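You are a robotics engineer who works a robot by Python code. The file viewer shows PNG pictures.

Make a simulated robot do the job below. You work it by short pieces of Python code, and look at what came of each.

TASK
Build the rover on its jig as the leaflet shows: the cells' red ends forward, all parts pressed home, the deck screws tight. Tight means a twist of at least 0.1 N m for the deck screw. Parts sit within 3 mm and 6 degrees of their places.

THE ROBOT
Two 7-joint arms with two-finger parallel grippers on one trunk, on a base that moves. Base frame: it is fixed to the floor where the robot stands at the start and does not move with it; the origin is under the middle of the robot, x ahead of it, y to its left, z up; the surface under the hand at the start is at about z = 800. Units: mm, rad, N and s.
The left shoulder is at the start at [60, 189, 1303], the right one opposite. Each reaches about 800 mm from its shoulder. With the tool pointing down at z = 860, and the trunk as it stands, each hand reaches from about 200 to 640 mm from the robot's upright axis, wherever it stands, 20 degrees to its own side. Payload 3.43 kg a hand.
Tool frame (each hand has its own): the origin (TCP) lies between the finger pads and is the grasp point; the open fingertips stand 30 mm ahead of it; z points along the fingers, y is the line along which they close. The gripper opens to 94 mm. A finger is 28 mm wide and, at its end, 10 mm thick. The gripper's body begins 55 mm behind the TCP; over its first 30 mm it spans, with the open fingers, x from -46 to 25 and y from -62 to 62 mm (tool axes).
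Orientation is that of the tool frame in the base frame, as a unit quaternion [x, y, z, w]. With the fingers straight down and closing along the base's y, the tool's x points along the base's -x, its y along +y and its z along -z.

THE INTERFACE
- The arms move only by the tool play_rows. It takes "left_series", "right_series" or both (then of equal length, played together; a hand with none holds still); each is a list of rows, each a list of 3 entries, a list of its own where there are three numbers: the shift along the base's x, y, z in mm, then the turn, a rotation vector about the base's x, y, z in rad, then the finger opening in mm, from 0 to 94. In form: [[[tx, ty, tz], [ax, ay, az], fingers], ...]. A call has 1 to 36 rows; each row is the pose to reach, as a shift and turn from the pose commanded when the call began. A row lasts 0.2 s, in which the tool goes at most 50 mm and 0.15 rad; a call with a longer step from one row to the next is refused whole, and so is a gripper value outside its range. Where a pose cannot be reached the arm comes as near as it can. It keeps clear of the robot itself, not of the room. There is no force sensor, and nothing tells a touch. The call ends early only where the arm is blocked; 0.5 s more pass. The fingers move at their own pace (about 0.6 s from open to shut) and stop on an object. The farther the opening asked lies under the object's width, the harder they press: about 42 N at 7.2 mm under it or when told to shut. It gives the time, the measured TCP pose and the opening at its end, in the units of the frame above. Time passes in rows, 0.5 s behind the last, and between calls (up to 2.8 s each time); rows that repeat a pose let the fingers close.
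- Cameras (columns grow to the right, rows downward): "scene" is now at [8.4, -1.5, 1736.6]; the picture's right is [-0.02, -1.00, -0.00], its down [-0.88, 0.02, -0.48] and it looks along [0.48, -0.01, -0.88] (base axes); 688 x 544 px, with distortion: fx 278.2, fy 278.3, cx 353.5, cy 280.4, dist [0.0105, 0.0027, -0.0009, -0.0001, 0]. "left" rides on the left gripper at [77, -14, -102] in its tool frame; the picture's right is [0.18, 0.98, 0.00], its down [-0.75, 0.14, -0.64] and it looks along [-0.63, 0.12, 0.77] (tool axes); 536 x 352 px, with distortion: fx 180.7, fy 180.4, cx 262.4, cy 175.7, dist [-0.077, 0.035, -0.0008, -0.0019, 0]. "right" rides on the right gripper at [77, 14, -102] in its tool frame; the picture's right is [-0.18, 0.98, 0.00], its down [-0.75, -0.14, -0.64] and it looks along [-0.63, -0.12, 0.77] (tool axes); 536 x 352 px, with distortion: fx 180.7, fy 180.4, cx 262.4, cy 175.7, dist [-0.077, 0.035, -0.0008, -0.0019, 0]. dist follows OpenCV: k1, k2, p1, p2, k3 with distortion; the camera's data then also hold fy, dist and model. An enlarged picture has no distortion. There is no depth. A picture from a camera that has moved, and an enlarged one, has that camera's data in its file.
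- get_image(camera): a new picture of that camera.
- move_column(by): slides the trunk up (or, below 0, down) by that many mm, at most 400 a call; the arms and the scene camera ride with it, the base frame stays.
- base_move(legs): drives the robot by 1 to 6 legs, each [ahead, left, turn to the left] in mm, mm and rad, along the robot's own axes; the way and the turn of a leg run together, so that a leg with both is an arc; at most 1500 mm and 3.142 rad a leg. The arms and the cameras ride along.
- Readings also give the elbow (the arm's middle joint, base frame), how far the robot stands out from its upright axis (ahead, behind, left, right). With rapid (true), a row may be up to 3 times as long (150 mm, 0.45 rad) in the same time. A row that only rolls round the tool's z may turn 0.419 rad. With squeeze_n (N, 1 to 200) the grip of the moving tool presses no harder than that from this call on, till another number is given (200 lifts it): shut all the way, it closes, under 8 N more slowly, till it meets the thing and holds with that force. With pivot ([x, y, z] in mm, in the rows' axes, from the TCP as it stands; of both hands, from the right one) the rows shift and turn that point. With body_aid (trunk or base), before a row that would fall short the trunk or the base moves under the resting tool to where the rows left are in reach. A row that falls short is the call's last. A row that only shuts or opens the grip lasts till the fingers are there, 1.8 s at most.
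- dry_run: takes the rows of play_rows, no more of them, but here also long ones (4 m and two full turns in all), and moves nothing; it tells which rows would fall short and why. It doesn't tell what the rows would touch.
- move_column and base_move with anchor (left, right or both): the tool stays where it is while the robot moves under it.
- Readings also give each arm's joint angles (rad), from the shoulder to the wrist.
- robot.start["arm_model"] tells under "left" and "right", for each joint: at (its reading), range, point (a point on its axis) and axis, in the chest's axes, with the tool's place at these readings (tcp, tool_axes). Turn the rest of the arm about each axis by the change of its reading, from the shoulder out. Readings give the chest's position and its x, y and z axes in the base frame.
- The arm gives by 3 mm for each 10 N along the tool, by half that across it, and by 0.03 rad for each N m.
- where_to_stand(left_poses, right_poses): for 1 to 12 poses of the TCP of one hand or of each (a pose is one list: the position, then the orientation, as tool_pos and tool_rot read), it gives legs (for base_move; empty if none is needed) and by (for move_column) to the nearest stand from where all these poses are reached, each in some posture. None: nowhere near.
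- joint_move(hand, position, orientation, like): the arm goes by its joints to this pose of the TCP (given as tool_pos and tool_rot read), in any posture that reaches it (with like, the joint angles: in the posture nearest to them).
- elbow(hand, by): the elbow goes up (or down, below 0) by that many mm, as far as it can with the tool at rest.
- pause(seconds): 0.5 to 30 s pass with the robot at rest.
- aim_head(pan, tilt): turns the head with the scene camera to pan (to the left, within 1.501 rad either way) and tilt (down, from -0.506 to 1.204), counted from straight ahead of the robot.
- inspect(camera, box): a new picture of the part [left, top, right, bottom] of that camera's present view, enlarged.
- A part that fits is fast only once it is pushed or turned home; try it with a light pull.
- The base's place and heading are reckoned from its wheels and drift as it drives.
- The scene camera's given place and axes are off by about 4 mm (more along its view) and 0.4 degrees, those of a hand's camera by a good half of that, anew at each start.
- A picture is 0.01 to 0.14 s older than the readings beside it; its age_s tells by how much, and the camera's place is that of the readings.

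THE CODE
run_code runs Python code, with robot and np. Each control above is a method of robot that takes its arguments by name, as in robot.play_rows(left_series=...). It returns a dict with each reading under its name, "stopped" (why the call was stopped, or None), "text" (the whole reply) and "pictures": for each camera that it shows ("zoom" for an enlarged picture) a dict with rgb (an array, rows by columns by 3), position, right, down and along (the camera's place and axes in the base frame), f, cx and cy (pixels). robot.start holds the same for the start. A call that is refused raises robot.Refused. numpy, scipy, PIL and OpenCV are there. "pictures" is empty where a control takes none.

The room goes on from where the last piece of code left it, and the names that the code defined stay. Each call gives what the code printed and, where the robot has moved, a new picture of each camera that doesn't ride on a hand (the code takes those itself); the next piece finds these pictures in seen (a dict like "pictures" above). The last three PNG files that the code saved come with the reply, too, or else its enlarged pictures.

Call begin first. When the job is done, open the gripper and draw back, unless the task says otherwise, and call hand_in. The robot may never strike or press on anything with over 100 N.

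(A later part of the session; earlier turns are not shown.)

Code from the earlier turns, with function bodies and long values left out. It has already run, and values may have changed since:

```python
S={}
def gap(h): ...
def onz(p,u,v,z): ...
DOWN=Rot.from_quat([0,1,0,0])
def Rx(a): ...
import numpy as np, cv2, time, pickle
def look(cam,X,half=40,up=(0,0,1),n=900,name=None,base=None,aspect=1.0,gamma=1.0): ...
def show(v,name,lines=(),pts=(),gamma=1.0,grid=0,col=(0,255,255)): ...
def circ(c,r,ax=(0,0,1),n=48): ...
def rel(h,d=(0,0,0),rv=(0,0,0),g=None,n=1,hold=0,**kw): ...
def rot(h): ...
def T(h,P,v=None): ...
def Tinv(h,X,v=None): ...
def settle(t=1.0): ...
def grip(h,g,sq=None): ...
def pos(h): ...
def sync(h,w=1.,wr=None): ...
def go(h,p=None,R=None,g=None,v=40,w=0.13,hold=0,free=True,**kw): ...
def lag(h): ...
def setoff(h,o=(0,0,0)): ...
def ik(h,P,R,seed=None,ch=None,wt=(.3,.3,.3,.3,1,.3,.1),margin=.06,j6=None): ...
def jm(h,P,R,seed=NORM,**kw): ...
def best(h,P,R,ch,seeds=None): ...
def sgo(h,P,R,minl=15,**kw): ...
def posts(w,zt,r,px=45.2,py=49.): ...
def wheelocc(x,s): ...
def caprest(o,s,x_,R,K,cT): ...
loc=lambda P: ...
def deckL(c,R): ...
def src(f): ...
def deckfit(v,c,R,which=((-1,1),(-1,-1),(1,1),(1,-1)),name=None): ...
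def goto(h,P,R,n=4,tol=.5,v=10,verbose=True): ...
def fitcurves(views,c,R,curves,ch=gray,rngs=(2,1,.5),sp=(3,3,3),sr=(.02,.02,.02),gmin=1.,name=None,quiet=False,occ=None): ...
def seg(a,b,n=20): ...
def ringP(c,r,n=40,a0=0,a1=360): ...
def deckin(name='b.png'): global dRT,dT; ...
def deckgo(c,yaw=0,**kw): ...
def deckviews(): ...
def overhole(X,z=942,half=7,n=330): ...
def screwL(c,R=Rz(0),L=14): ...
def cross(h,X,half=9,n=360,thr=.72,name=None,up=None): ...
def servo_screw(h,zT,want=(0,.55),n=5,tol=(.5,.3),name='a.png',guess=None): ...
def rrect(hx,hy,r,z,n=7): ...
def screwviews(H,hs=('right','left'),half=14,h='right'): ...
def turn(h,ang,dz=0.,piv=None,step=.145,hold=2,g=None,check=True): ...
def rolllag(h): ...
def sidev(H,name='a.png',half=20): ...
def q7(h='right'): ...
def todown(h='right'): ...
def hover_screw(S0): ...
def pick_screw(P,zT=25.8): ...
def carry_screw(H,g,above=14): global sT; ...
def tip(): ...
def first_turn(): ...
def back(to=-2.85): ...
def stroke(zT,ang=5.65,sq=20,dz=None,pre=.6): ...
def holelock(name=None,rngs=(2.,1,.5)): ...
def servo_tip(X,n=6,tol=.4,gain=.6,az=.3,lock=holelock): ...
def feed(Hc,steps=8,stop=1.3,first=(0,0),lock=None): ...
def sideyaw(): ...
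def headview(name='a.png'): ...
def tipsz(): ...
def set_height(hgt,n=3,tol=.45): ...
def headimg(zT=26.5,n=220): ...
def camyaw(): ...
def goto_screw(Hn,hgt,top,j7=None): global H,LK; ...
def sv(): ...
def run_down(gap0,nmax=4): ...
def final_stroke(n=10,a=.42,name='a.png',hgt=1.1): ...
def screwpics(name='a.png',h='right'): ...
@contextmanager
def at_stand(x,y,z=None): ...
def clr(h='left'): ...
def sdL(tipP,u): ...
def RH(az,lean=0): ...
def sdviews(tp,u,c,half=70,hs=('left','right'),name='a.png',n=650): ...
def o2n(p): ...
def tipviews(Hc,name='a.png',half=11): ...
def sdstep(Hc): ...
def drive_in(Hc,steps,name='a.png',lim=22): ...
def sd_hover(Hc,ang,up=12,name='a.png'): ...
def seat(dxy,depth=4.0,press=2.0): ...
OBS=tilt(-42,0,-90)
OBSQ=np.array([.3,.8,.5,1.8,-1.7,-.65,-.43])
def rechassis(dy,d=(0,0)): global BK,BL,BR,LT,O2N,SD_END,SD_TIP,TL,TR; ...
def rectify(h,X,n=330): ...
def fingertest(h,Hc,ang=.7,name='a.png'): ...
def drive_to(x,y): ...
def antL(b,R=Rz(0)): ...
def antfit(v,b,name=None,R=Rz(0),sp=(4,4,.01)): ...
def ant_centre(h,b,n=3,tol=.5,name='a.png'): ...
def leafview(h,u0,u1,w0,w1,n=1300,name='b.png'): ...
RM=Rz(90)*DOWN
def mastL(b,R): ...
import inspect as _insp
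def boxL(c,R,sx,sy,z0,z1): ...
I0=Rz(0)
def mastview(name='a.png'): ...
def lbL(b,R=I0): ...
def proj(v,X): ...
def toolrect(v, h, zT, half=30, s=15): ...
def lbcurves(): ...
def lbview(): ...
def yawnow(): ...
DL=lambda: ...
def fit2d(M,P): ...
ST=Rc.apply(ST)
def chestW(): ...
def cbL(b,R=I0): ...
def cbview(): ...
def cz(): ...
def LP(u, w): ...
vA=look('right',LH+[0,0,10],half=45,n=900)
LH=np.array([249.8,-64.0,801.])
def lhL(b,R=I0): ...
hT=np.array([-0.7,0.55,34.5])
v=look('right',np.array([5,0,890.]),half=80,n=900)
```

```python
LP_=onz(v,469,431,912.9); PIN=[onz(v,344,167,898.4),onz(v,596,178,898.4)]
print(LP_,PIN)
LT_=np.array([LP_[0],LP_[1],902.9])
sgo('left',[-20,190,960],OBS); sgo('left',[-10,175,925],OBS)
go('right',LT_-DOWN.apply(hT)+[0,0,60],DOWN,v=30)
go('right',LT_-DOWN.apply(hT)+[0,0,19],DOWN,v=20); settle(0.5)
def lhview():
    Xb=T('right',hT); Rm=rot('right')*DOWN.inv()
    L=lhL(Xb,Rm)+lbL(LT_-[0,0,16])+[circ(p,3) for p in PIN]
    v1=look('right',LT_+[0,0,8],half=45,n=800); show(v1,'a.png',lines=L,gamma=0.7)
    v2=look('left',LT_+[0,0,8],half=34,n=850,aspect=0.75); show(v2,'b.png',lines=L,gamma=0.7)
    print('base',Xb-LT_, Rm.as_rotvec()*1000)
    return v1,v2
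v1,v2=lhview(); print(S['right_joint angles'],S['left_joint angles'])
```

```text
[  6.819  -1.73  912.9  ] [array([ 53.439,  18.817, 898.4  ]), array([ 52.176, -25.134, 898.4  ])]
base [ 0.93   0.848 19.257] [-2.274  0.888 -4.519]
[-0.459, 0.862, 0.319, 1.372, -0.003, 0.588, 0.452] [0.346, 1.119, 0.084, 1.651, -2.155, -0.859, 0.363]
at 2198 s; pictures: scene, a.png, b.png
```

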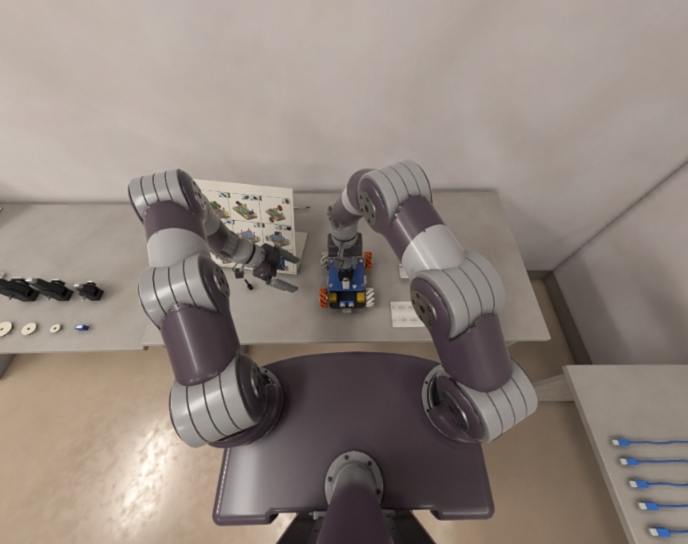

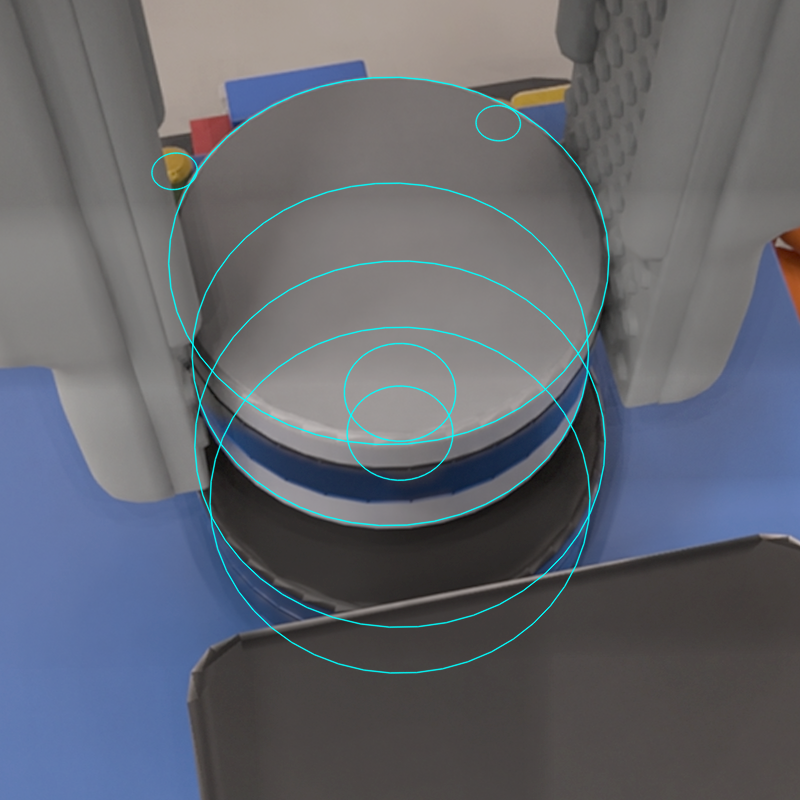

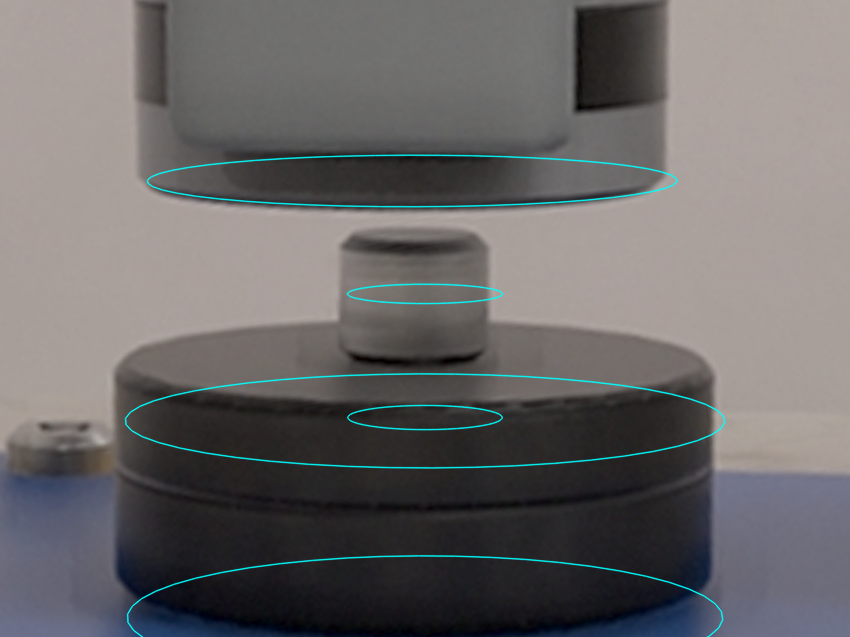

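```python
rel('right',[-1.0,-0.9,-2.5],n=2,hold=2); print(T('right',hT)-LT_,lag('right'))
for k in range(6):
    rel('right',[0,0,-2.2],n=1,hold=1); l=lag('right'); print(T('right',hT)-LT_,l)
    if l[2]>2.5: break
v1,v2=lhview()
```

```text
[ 0.13   0.468 17.546] [1.128 1.434 1.047]
[-0.879  0.098 15.023] [0.221 1.094 0.726]
[-0.31   0.384 13.819] [0.654 1.339 1.719]
[ 0.232  0.642 11.944] [1.187 1.593 2.044]
[-0.357  0.357 10.602] [0.65  1.334 2.903]
base [-0.357  0.357 10.602] [-2.16   0.288 -4.496]
at 2201 s; pictures: scene, a.png, b.png
```

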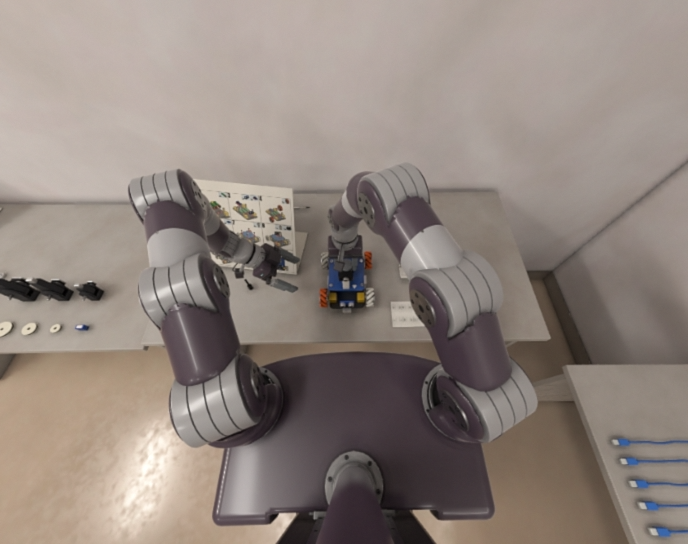

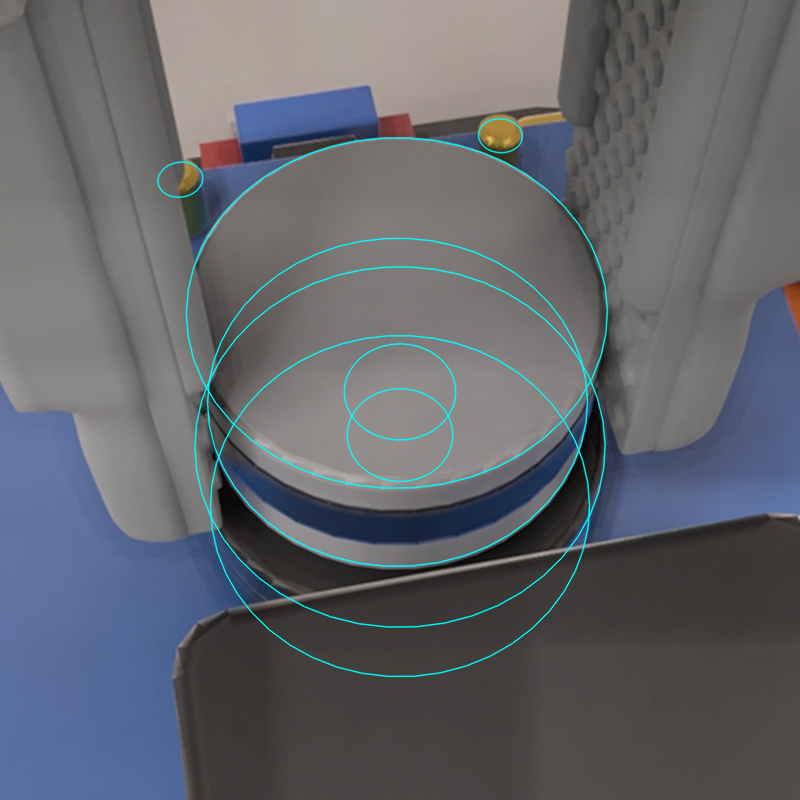

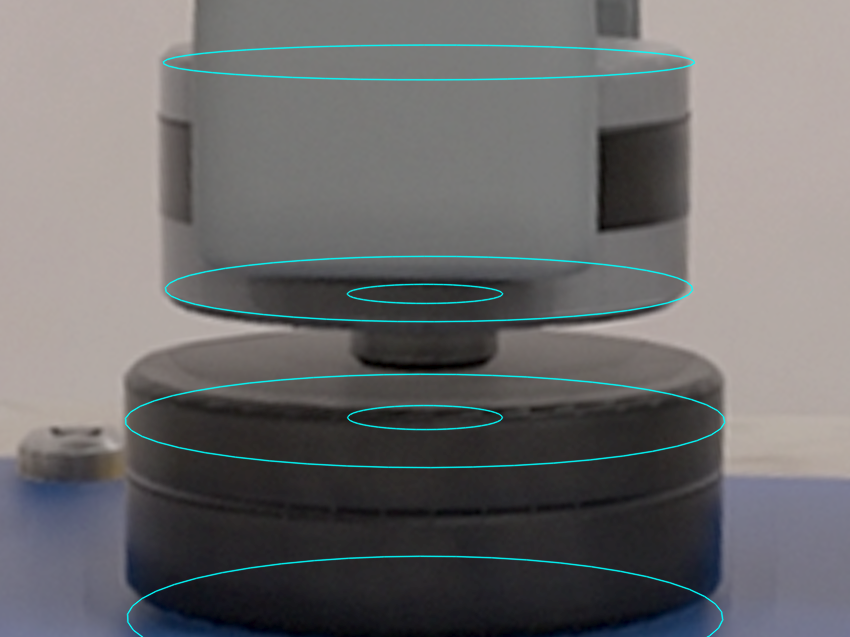

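```python
def hz(): return (T('right',hT)-LT_-lag('right'))[2]
for k in range(10):
    rel('right',[0,0,-1.7],n=1,hold=1); l=lag('right'); print(T('right',hT)-LT_,l)
    if l[2]>8.3: break
settle(0.5)
Xv=LT_+[0,0,2]
vp=look('left',Xv,half=36,n=850,aspect=0.75); show(vp,'a.png',gamma=0.7)
print(hz())
```

```text
[ 0.076  0.537 10.547] [1.049 1.499 4.547]
[-0.035  0.066  7.9  ] [0.9   1.044 3.6  ]
[-0.702  0.746  6.532] [0.23  1.723 3.932]
[-0.407 -0.031  5.032] [0.548 0.96  4.132]
[-0.925  0.906  4.93 ] [0.054 1.877 5.731]
[0.276 0.958 3.227] [1.244 1.923 5.727]
[0.913 1.562 3.565] [1.834 2.431 7.763]
[-0.315  0.591  3.334] [0.574 1.416 9.23 ]
-5.898377264199894
at 2206 s; pictures: scene, a.png
```

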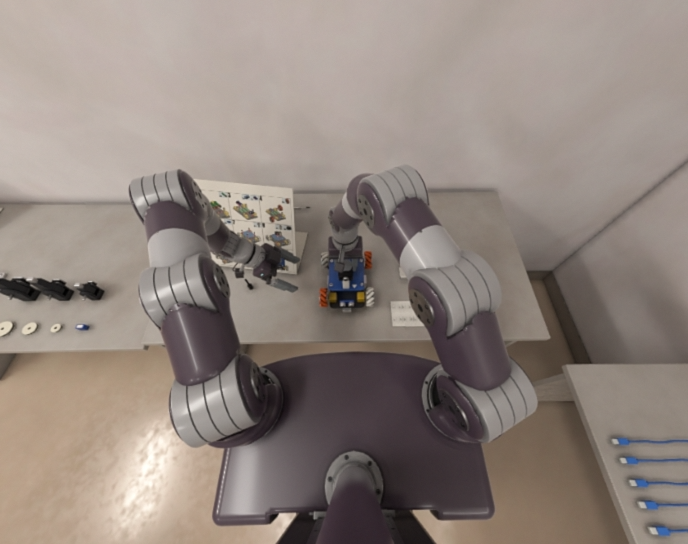

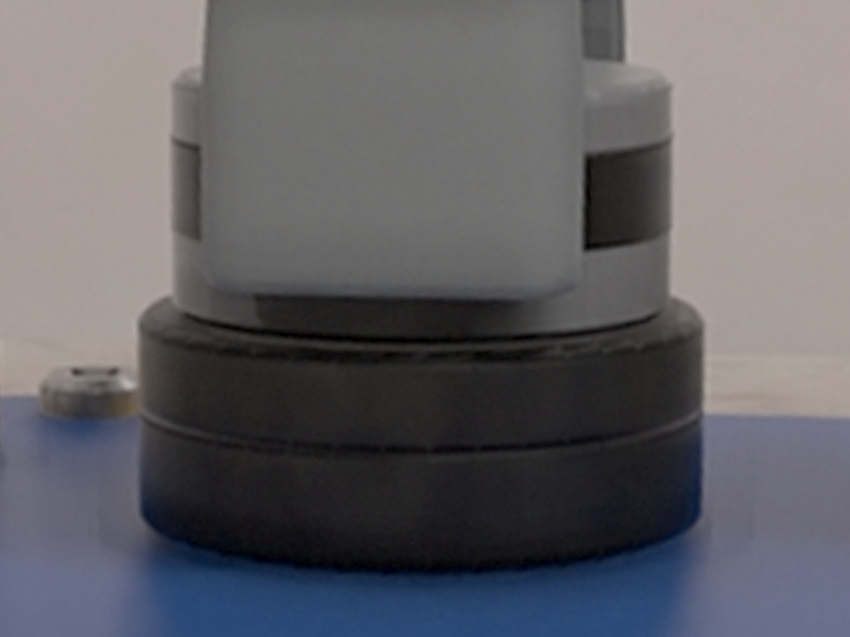

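```python
rel('right',[0,0,2.5-hz()],n=3,hold=1); print(T('right',hT)-LT_,lag('right'))
va=look('left',Xv,half=36,n=850,aspect=0.75); show(va,'a.png',gamma=0.7)
rel('right',[0,0,5.0-hz()],n=3,hold=3); print(T('right',hT)-LT_,lag('right'))
vb=look('left',Xv,half=36,n=850,aspect=0.75); show(vb,'b.png',gamma=0.7)
```

```text
[0.469 1.067 4.38 ] [1.324 1.873 1.876]
[-0.383  0.203  3.56 ] [ 0.611  1.054 -1.436]
at 2208 s; pictures: scene, a.png, b.png
```

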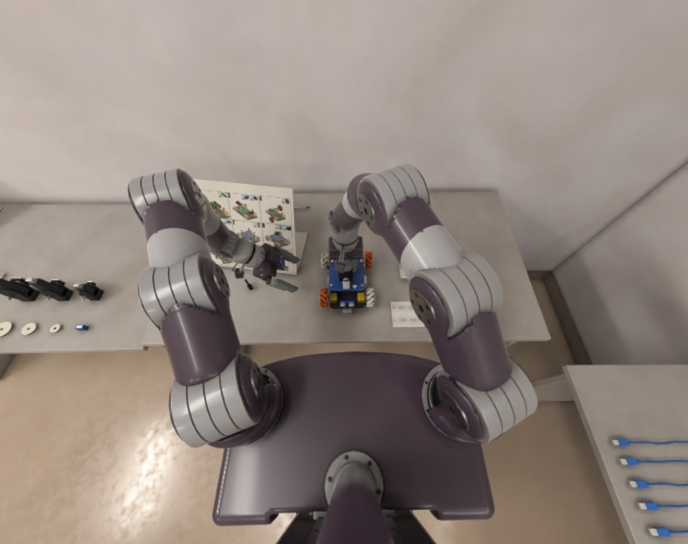

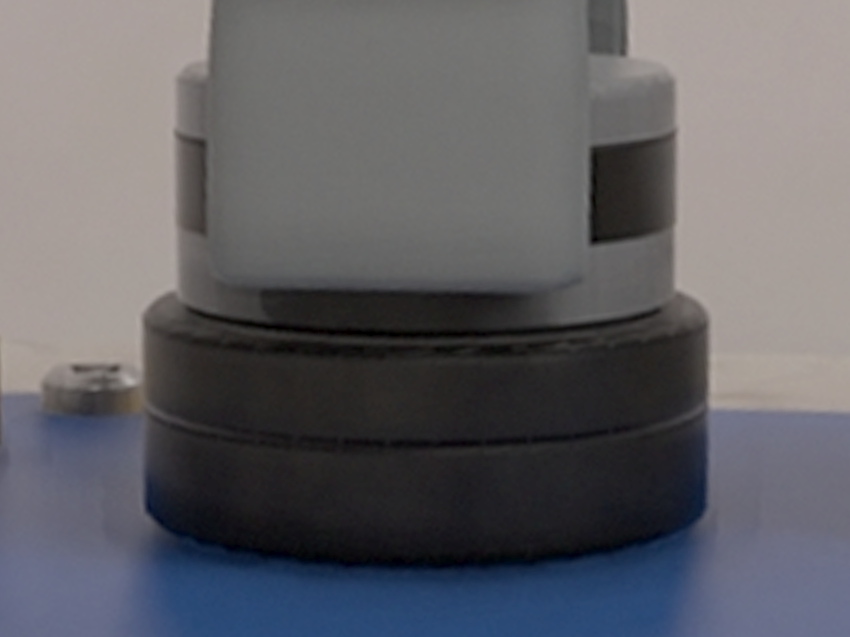

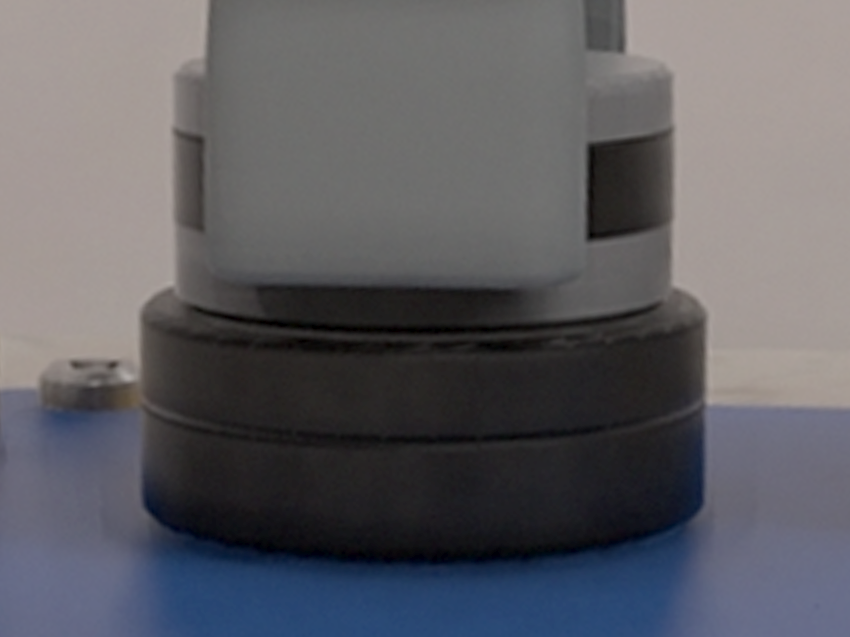

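```python
rel('right',[0,0,2.6-hz()],n=2,hold=1); print(T('right',hT)-LT_,lag('right'))
grip('right',56)
p=pos('right').copy()
go('right',p+[0,0,25],DOWN,v=20)
grip('right',0)
# head top is 18 above its base; tips were 4.5 above its base -> contact about 13.5 above the grip height
go('right',p+[0,0,16.5],DOWN,v=15,hold=1); print(pos('right')-p,lag('right'))
for k in range(9):
    rel('right',[0,0,-2.0],n=1,hold=1); l=lag('right'); print(pos('right')-p,l)
    if l[2]>11.5: break
vp=look('left',Xv+[0,0,8],half=36,n=850,aspect=0.75); show(vp,'a.png',gamma=0.7)
rel('right',[0,0,22],n=4,hold=1)
go('right',p+[0,0,110],DOWN,v=30)
vp=look('left',Xv+[-15,0,8],half=70,n=1000,aspect=0.75); show(vp,'b.png',gamma=0.7)
```

```text
[-0.146  0.654  4.333] [0.739 1.474 1.73 ]
grip right 56 -> 56.4
grip right 0 -> 0.0
[-0.126  0.243 16.394] [-0.126  0.243 -0.106]
[-0.361  0.1   16.467] [-0.361  0.1    1.967]
[ 1.035  0.25  15.968] [1.035 0.25  3.468]
[ 0.177  0.567 16.023] [0.177 0.567 5.523]
[ 1.166  0.574 16.772] [1.166 0.574 8.272]
[ 0.506  0.284 16.028] [0.506 0.284 9.528]
[ 0.325 -0.325 15.256] [ 0.325 -0.325 10.756]
[ 1.86   0.553 17.705] [ 1.86   0.553 15.205]
at 2218 s; pictures: scene, a.png, b.png
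```

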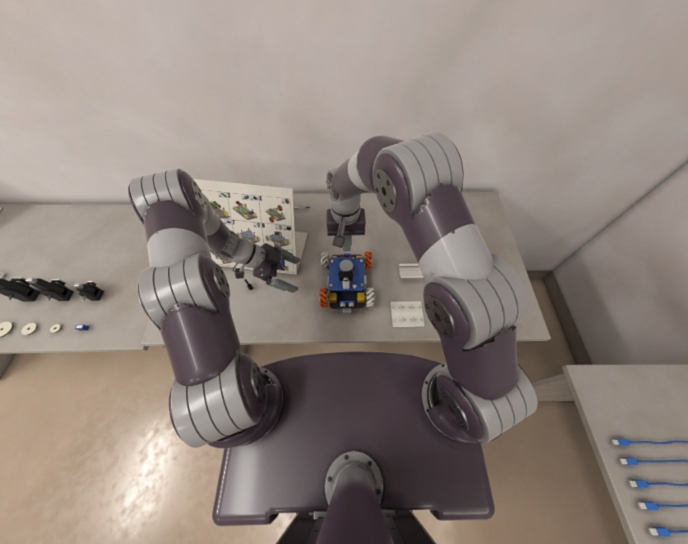

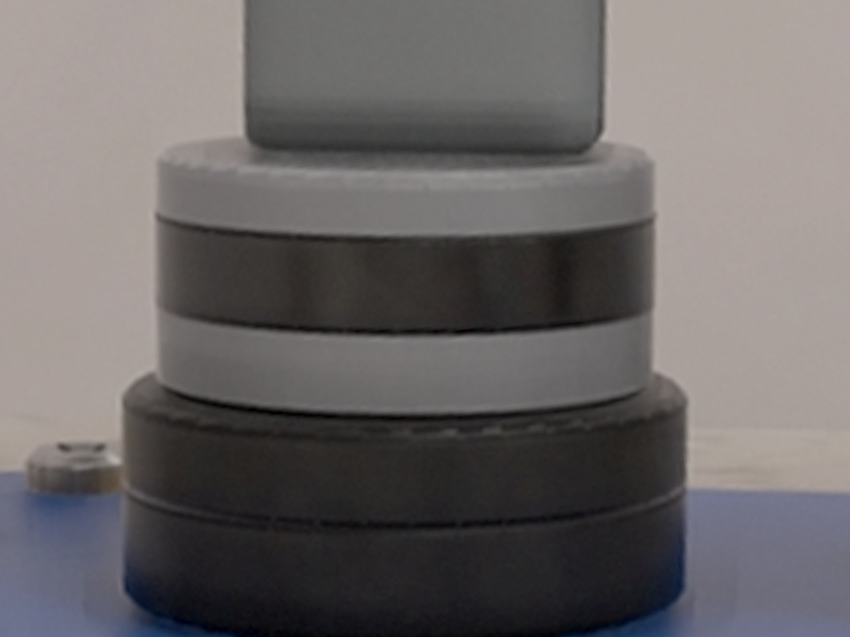

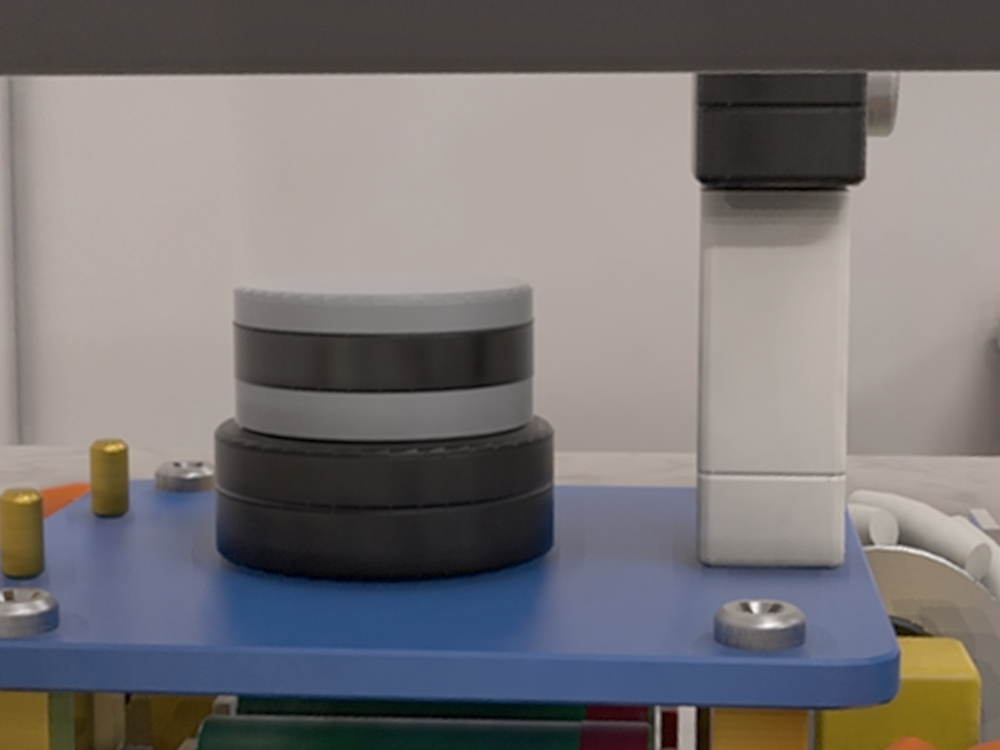

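```python
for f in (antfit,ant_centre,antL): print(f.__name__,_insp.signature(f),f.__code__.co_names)
grip('right',94)
go('right',[30,-190,1050],DOWN,v=40)
go('right',[30,-190,1050],RM,v=40)
OBR=Rx(42)*RM
go('right',[40,-190,1000],OBR,v=40)
go('right',[45,-170,920],OBR,v=30)
print(S['right_joint angles'])
sgo('left',[-110,230,1050],OBS)
r=jm('left',[-90,250,1060],DOWN)
sgo('left',[ST[0]-10,ST[1],940],DOWN); settle(0.5)
vA=look('left',ST+[0,0,25],half=45,n=900); show(vA,'a.png',gamma=0.6,lines=antL(ST))
v2=look('right',np.array([50,0,905.]),half=50,n=900,aspect=0.7); show(v2,'b.png',gamma=0.7,lines=[circ(p,3) for p in PIN])
```

```text
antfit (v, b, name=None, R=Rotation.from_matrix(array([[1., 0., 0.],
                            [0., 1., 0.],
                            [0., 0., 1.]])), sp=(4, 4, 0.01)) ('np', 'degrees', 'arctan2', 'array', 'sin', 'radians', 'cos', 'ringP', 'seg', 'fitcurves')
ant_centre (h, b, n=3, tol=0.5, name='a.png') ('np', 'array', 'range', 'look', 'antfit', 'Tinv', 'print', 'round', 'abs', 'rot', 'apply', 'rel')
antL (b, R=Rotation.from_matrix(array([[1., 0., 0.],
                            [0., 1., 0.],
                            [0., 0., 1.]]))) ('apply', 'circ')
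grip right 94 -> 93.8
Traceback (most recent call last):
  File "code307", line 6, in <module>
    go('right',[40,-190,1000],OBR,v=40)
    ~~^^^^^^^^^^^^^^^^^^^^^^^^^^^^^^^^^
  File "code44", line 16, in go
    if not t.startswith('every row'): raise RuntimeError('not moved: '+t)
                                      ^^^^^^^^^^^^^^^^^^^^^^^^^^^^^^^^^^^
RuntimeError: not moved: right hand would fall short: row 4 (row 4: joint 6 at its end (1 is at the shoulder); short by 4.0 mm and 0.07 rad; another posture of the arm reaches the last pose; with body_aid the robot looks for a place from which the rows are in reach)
at 2224 s; pictures: scene
```

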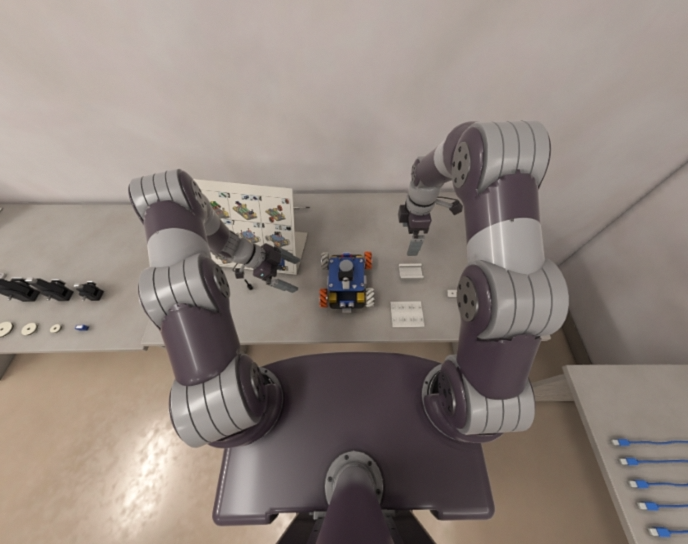

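```python
OBSQR=np.array(OBSQ)*[-1,1,1,1,-1,1,-1]; print(OBSQR)
r=jm('right',[-10,-200,1050],OBR,seed=OBSQR)
go('right',[40,-180,970],OBR,v=40)
go('right',[45,-170,920],OBR,v=30)
print(S['right_joint angles'])
sgo('left',[-110,230,1050],OBS)
r=jm('left',[-90,250,1060],DOWN)
sgo('left',[ST[0]-10,ST[1],940],DOWN); settle(0.5)
vA=look('left',ST+[0,0,25],half=45,n=900); show(vA,'a.png',gamma=0.6,lines=antL(ST))
v2=look('right',np.array([50,0,905.]),half=50,n=900,aspect=0.7); show(v2,'b.png',gamma=0.7,lines=[circ(p,3) for p in PIN])
```

```text
[-0.3   0.8   0.5   1.8   1.7  -0.65  0.43]
jm [ 0.36  0.93 -0.22  2.3   1.42  0.78  2.94] 99.5
Traceback (most recent call last):
  File "code308", line 2, in <module>
    r=jm('right',[-10,-200,1050],OBR,seed=OBSQR)
  File "code63", line 13, in jm
    q,e=ik(h,P,R,seed,**kw);print('jm',q.round(2),round(e,2));assert e<2
                                                                     ^^^
AssertionError
at 2224 s; pictures: none, as the robot has not moved
```

```python
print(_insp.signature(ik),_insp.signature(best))
for P in ([-10,-200,1050],[-60,-200,1040],[45,-170,920],[20,-170,920]):
    for sd in ([-0.35,1.1,0.1,1.65,2.15,-0.86,-0.36],[-0.3,1.0,0.4,1.5,-1.0,0.84,2.86],[0.2,0.8,0.5,1.5,1.0,0.84,-2.8],[0.2,1.1,0.1,1.65,-2.15,-0.86,0.36]):
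        q,e=ik('right',P,OBR,np.array(sd)); print(P,q.round(2),round(e,2))
print(OBR.apply([0,0,1]),OBR.apply([1,0,0]),OBS.apply([0,0,1]),OBS.apply([1,0,0]))
```

```text
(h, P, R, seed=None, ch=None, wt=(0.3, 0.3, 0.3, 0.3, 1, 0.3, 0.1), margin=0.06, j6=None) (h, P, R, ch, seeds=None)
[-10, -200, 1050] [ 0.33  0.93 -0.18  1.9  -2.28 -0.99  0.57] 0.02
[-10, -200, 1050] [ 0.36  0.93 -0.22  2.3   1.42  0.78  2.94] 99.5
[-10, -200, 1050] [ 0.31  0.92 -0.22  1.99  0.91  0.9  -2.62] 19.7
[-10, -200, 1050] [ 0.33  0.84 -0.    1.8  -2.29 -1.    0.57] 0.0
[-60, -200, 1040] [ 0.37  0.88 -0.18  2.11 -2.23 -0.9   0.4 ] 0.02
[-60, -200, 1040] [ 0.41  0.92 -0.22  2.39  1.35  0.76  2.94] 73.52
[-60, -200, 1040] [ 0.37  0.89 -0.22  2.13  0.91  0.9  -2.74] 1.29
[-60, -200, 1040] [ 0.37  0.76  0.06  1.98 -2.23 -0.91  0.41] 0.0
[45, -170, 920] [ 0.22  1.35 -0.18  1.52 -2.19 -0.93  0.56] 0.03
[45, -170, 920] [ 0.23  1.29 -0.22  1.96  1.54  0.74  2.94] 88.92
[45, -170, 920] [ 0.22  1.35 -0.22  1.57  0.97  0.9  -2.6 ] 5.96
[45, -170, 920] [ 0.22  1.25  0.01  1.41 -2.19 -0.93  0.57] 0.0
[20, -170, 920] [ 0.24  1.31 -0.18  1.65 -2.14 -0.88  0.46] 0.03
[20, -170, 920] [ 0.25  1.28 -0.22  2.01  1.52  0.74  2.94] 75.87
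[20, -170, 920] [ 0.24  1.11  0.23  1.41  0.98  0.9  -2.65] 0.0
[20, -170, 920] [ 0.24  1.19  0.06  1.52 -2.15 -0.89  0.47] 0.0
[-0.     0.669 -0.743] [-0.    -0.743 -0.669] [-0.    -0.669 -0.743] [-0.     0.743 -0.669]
at 2224 s; pictures: none, as the robot has not moved
```

```python
go('right',[-30,-270,1110],RM,v=40)
r=jm('right',[-40,-250,1090],OBR,seed=np.array([0.37,0.76,0.06,1.98,-2.23,-0.91,0.41]))
go('right',[40,-180,970],OBR,v=40)
go('right',[45,-170,920],OBR,v=30)
print(S['right_joint angles'])
sgo('left',[-110,230,1050],OBS)
r=jm('left',[-90,250,1060],DOWN)
sgo('left',[ST[0]-10,ST[1],940],DOWN); settle(0.5)
vA=look('left',ST+[0,0,25],half=45,n=900); show(vA,'a.png',gamma=0.6,lines=antL(ST))
v2=look('right',np.array([50,0,905.]),half=50,n=900,aspect=0.7); show(v2,'b.png',gamma=0.7,lines=[circ(p,3) for p in PIN])
```

```text
jm [ 0.46  0.76 -0.04  1.86 -2.4  -1.08  0.57] 0.0
right [ -39.493 -249.3   1089.955] z [-0.007  0.668 -0.744] y [-1.    -0.004  0.005] gap 93.8 q [ 0.456  0.707  0.058  1.806 -2.407 -1.093  0.576]
[0.223, 1.225, 0.096, 1.356, -2.192, -0.932, 0.564]
jm [ 0.24  0.21  0.49  1.95 -0.    0.49 -0.22] 0.0
left [ -90.661  250.425 1061.87 ] z [ 0.003 -0.002 -1.   ] y [ 0.001  1.    -0.002] gap 93.7 q [ 0.243  0.291  0.319  2.056  0.005  0.471 -0.234]
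at 2241 s; pictures: scene, a.png, b.png
```

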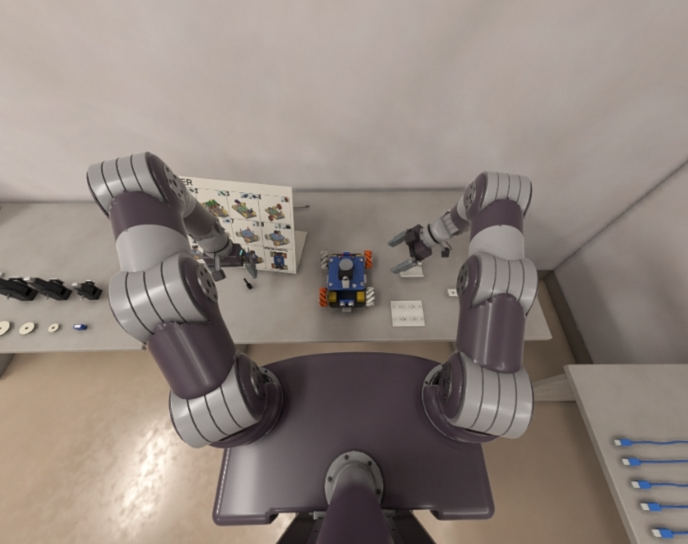

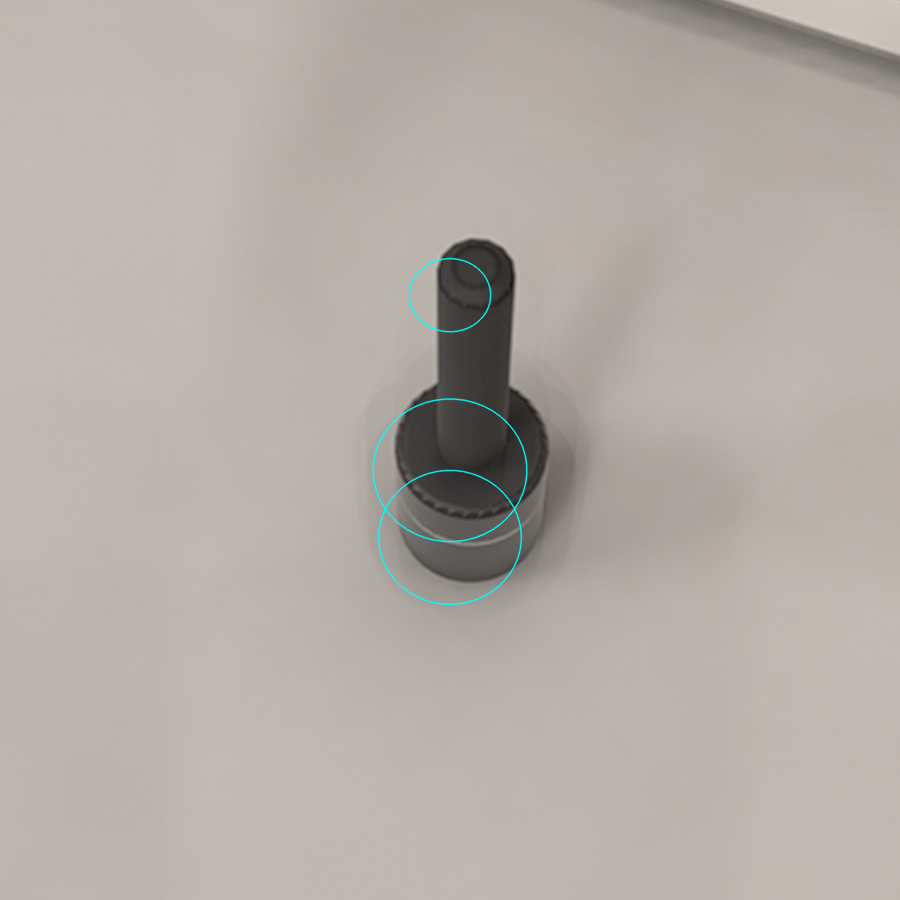

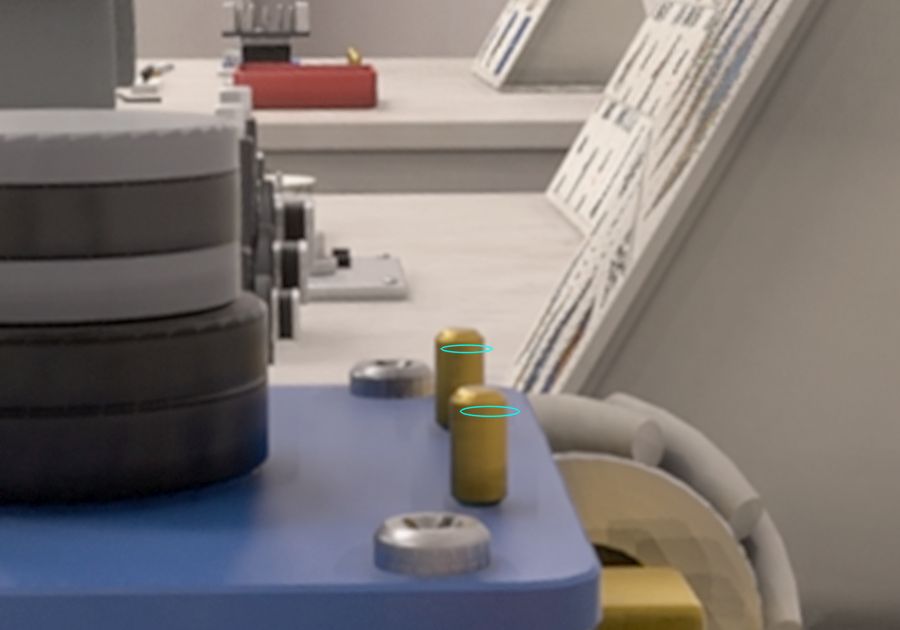

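```python
b0=onz(vA,471,447,ST[2]+20); b0[2]=ST[2]; print(b0)
r=antfit(vA,b0,'a.png'); print(r)
```

```text
[ -0.359 333.418 803.892]
fit [ -0.07 333.46 803.89] rot mrad [ 0.  0. -0.] n 112 res 0.07
[ -0.065 333.457 803.892]
at 2241 s; pictures: a.png
```

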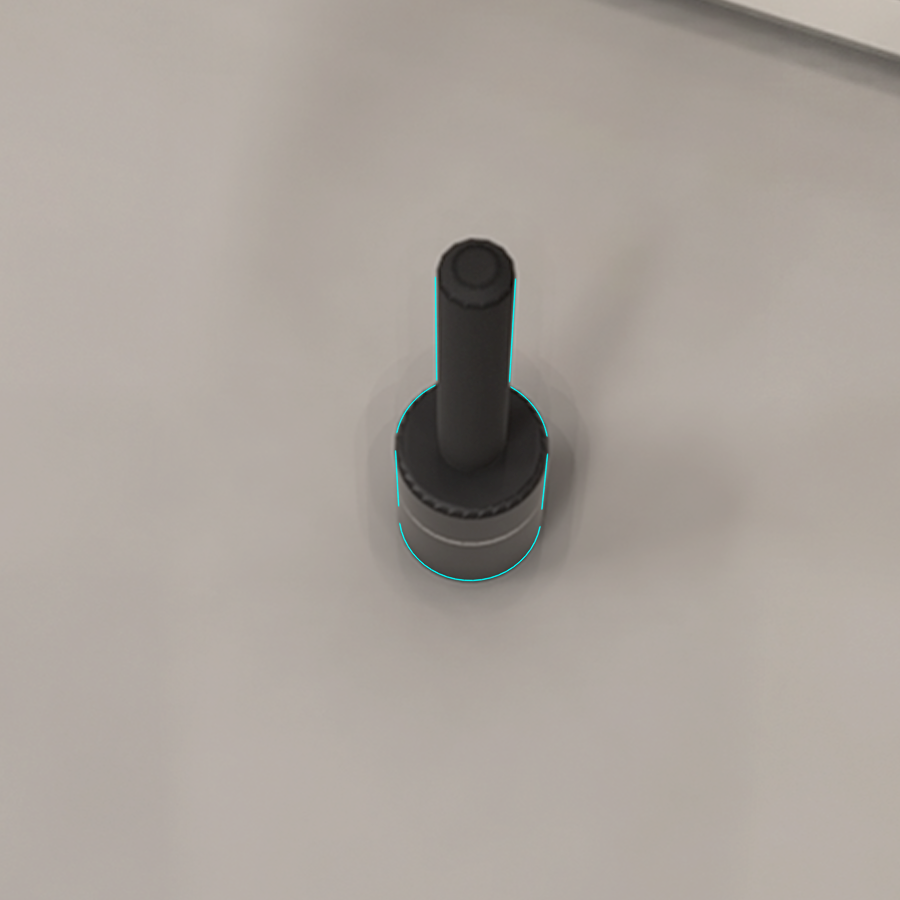

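```python
ST=np.array(r)
grip('left',40,sq=7)
sgo('left',ST+[0,-0.1,105],DOWN)
sgo('left',ST+[0,-0.1,60],DOWN,v=25); settle(0.5)
v=look('left',ST+[0,0,25],half=45,n=900)
b1=antfit(v,ST,'b.png'); print(b1,Tinv('left',b1))
sgo('left',np.array(b1)+[0,-0.1,35],DOWN,v=15); settle(0.5)
r=ant_centre('left',b1); print(r,S['left_joint angles'])
```

```text
grip left 40 -> 40.2
fit [  1.05 333.57 803.89] rot mrad [ 0.  0. -0.] n 112 res 0.06
[  1.05  333.572 803.892] [ 1.401 -0.01  59.928]
fit [  0.8  333.33 803.89] rot mrad [ 0.  0. -0.] n 112 res 0.09
in tool [ 3.16 -0.24 34.57]
fit [ -0.5  332.76 803.89] rot mrad [-0.  0. -0.] n 112 res 0.11
in tool [ 0.42 -0.65 32.99]
fit [  0.81 332.94 803.89] rot mrad [-0.  0. -0.] n 112 res 0.09
in tool [-0.12  0.12 33.69]
[  0.813 332.94  803.892] [0.38, 1.112, 0.332, 1.34, -0.003, 0.36, -0.365]
at 2251 s; pictures: scene, b.png, a.png
```

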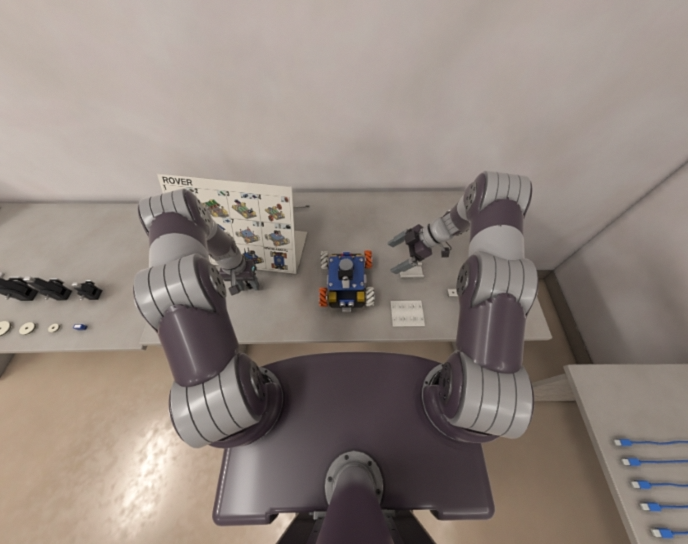

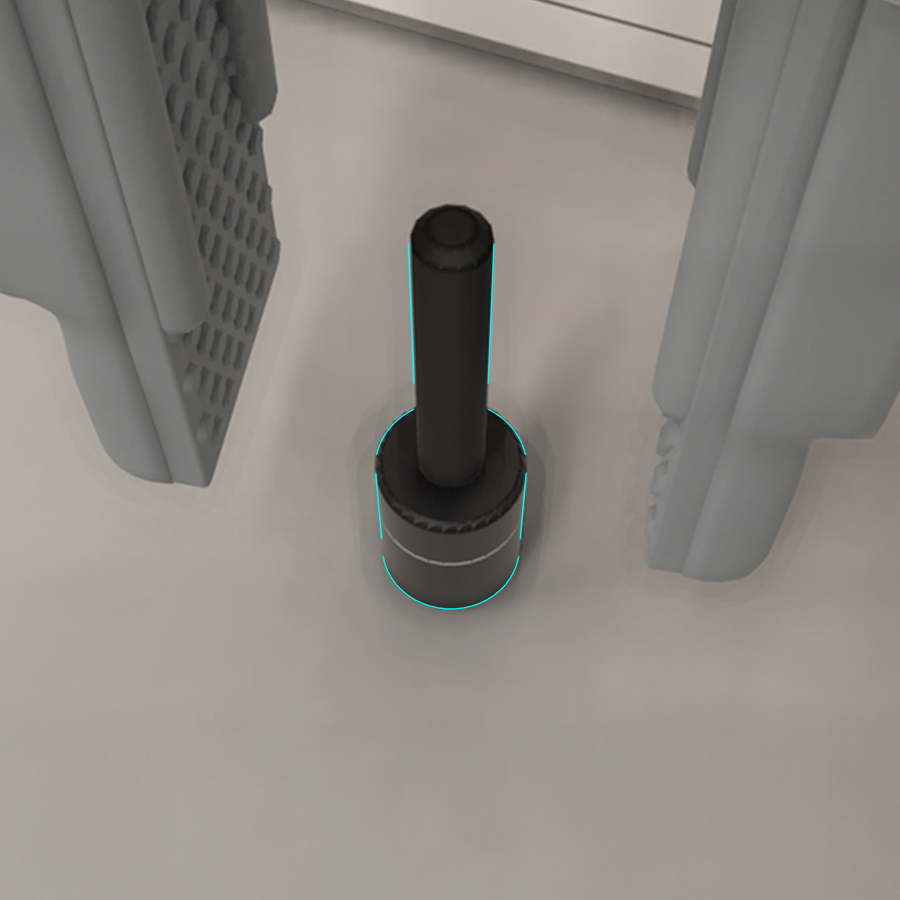

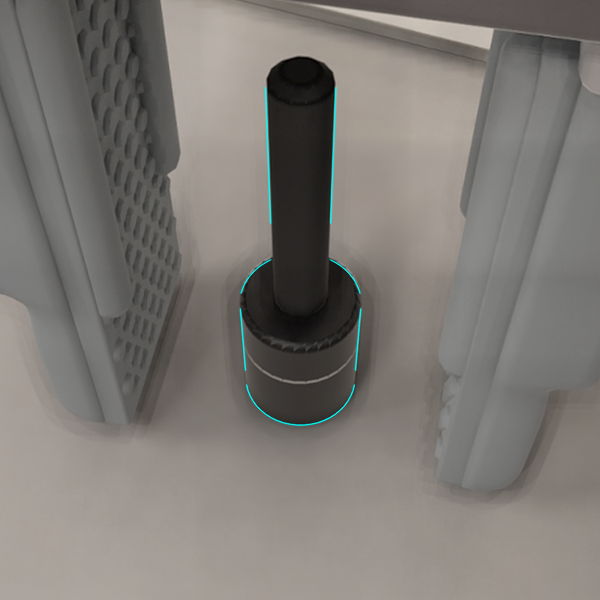

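```python
rel('left',[0,0,1.5],n=1,hold=2)
grip('left',0,sq=7); grip('left',0,sq=200)
aT=Tinv('left',r); print(aT)
sgo('left',pos('left')+[0,0,30],DOWN,v=20); settle(0.5)
aT[1]=0.1
v=look('left',T('left',aT)+[0,0,22],half=40,n=800); b=antfit(v,T('left',aT),'c.png'); aT=Tinv('left',b); print(aT)
sgo('left',[-30,280,1030],DOWN)
sgo('left',[50,30,1030],DOWN); settle(0.5)
v=look('left',np.array([35,0,895.]),half=60,n=900); show(v,'a.png',gamma=0.8,lines=[circ(p,3) for p in PIN])
```

```text
grip left 0 -> 15.2
grip left 0 -> 14.5
[-1.892 -0.178 33.539]
fit [  0.16 334.35 832.  ] rot mrad [ 0.  0. -0.] n 74 res 0.07
[-0.651 -0.308 33.54 ]
at 2260 s; pictures: scene, c.png, a.png
```

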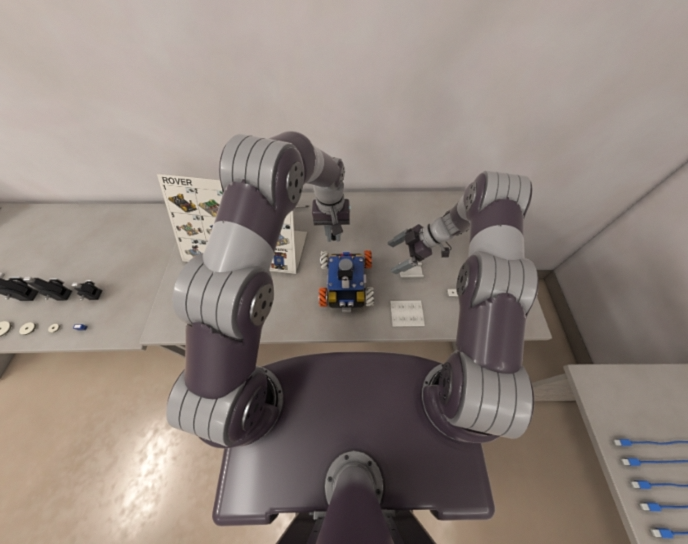

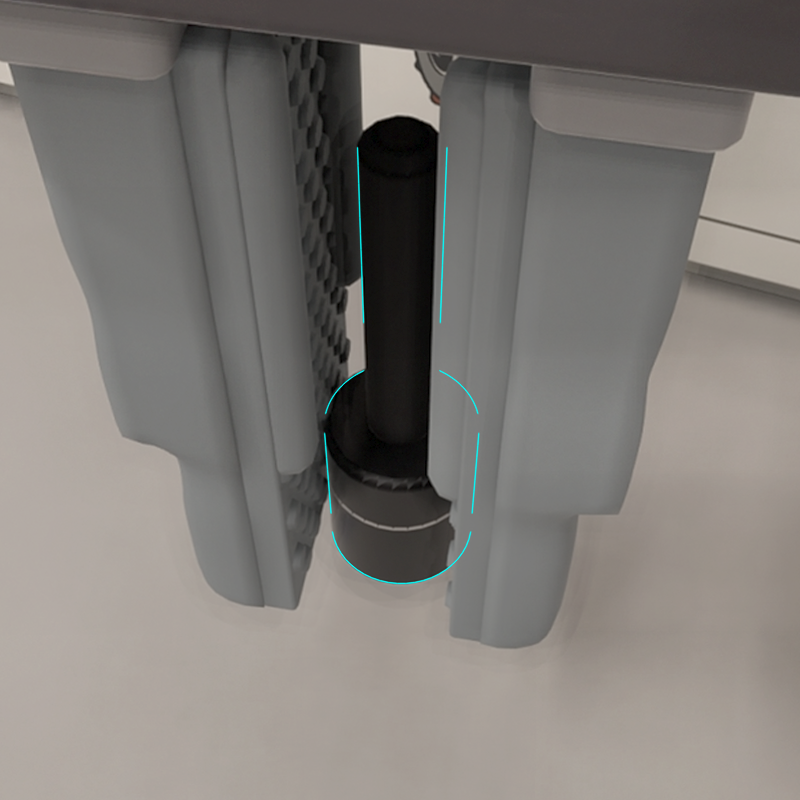

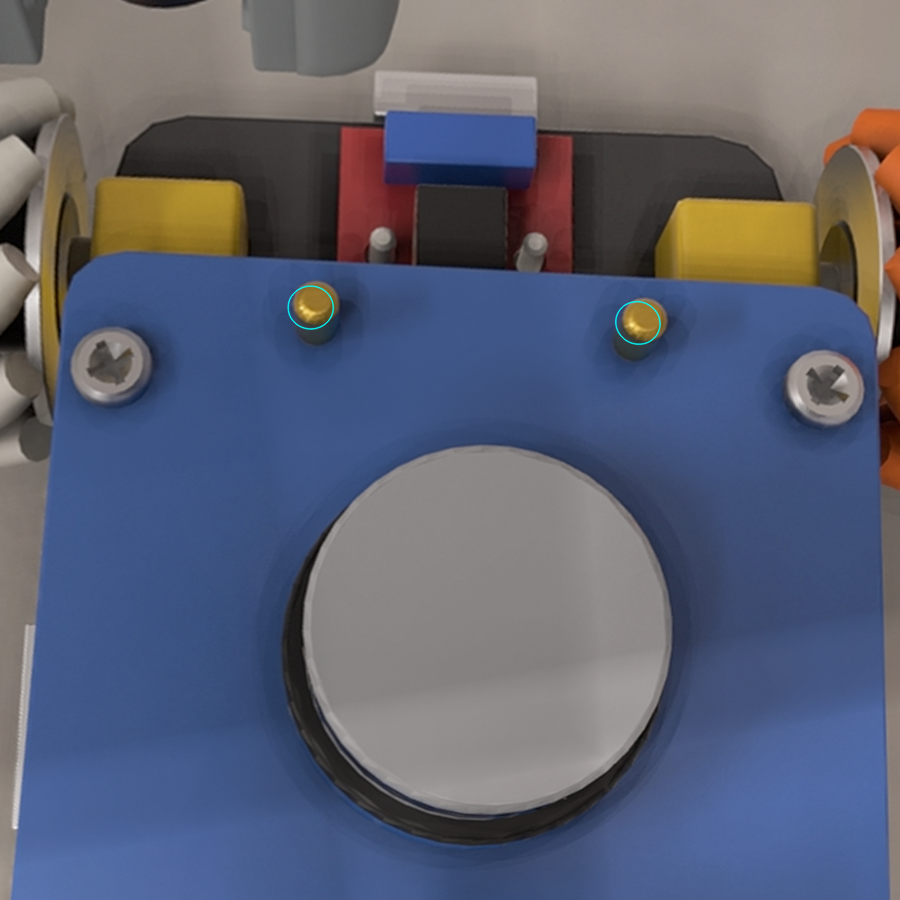

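```python
PIN=[p+[0.3,-0.7,0] for p in PIN]
PB=PIN[0]-[0,0,11.5]   # pin base on the deck
aT=np.array([-0.65,-0.3,33.6])
sgo('left',PB-DOWN.apply(aT)+[0,0,60],DOWN,v=30)
sgo('left',PB-DOWN.apply(aT)+[0,0,24],DOWN,v=15); settle(0.5)
def anview(half=22):
    Xb=T('left',aT); Rm=rot('left')*DOWN.inv()
    L=antL(Xb,Rm)+[circ(PB,3),circ(PB+[0,0,11.5],3)]+[circ(p,3) for p in PIN]
    v1=look('left',PB+[0,0,12],half=30,n=800); show(v1,'a.png',lines=L,gamma=0.7)
    v2=look('right',PB+[0,0,14],half=half,n=700); show(v2,'b.png',lines=L,gamma=0.7)
    print('base',Xb-PB, Rm.as_rotvec()*1000)
    return v1,v2
v1,v2=anview(); print(S['left_joint angles'])
```

```text
base [ 1.753 -0.814 22.026] [ 2.436  4.59  -2.16 ]
[-0.321, 0.969, 0.243, 1.274, -0.002, 0.658, 0.335]
at 2263 s; pictures: scene, a.png, b.png
```

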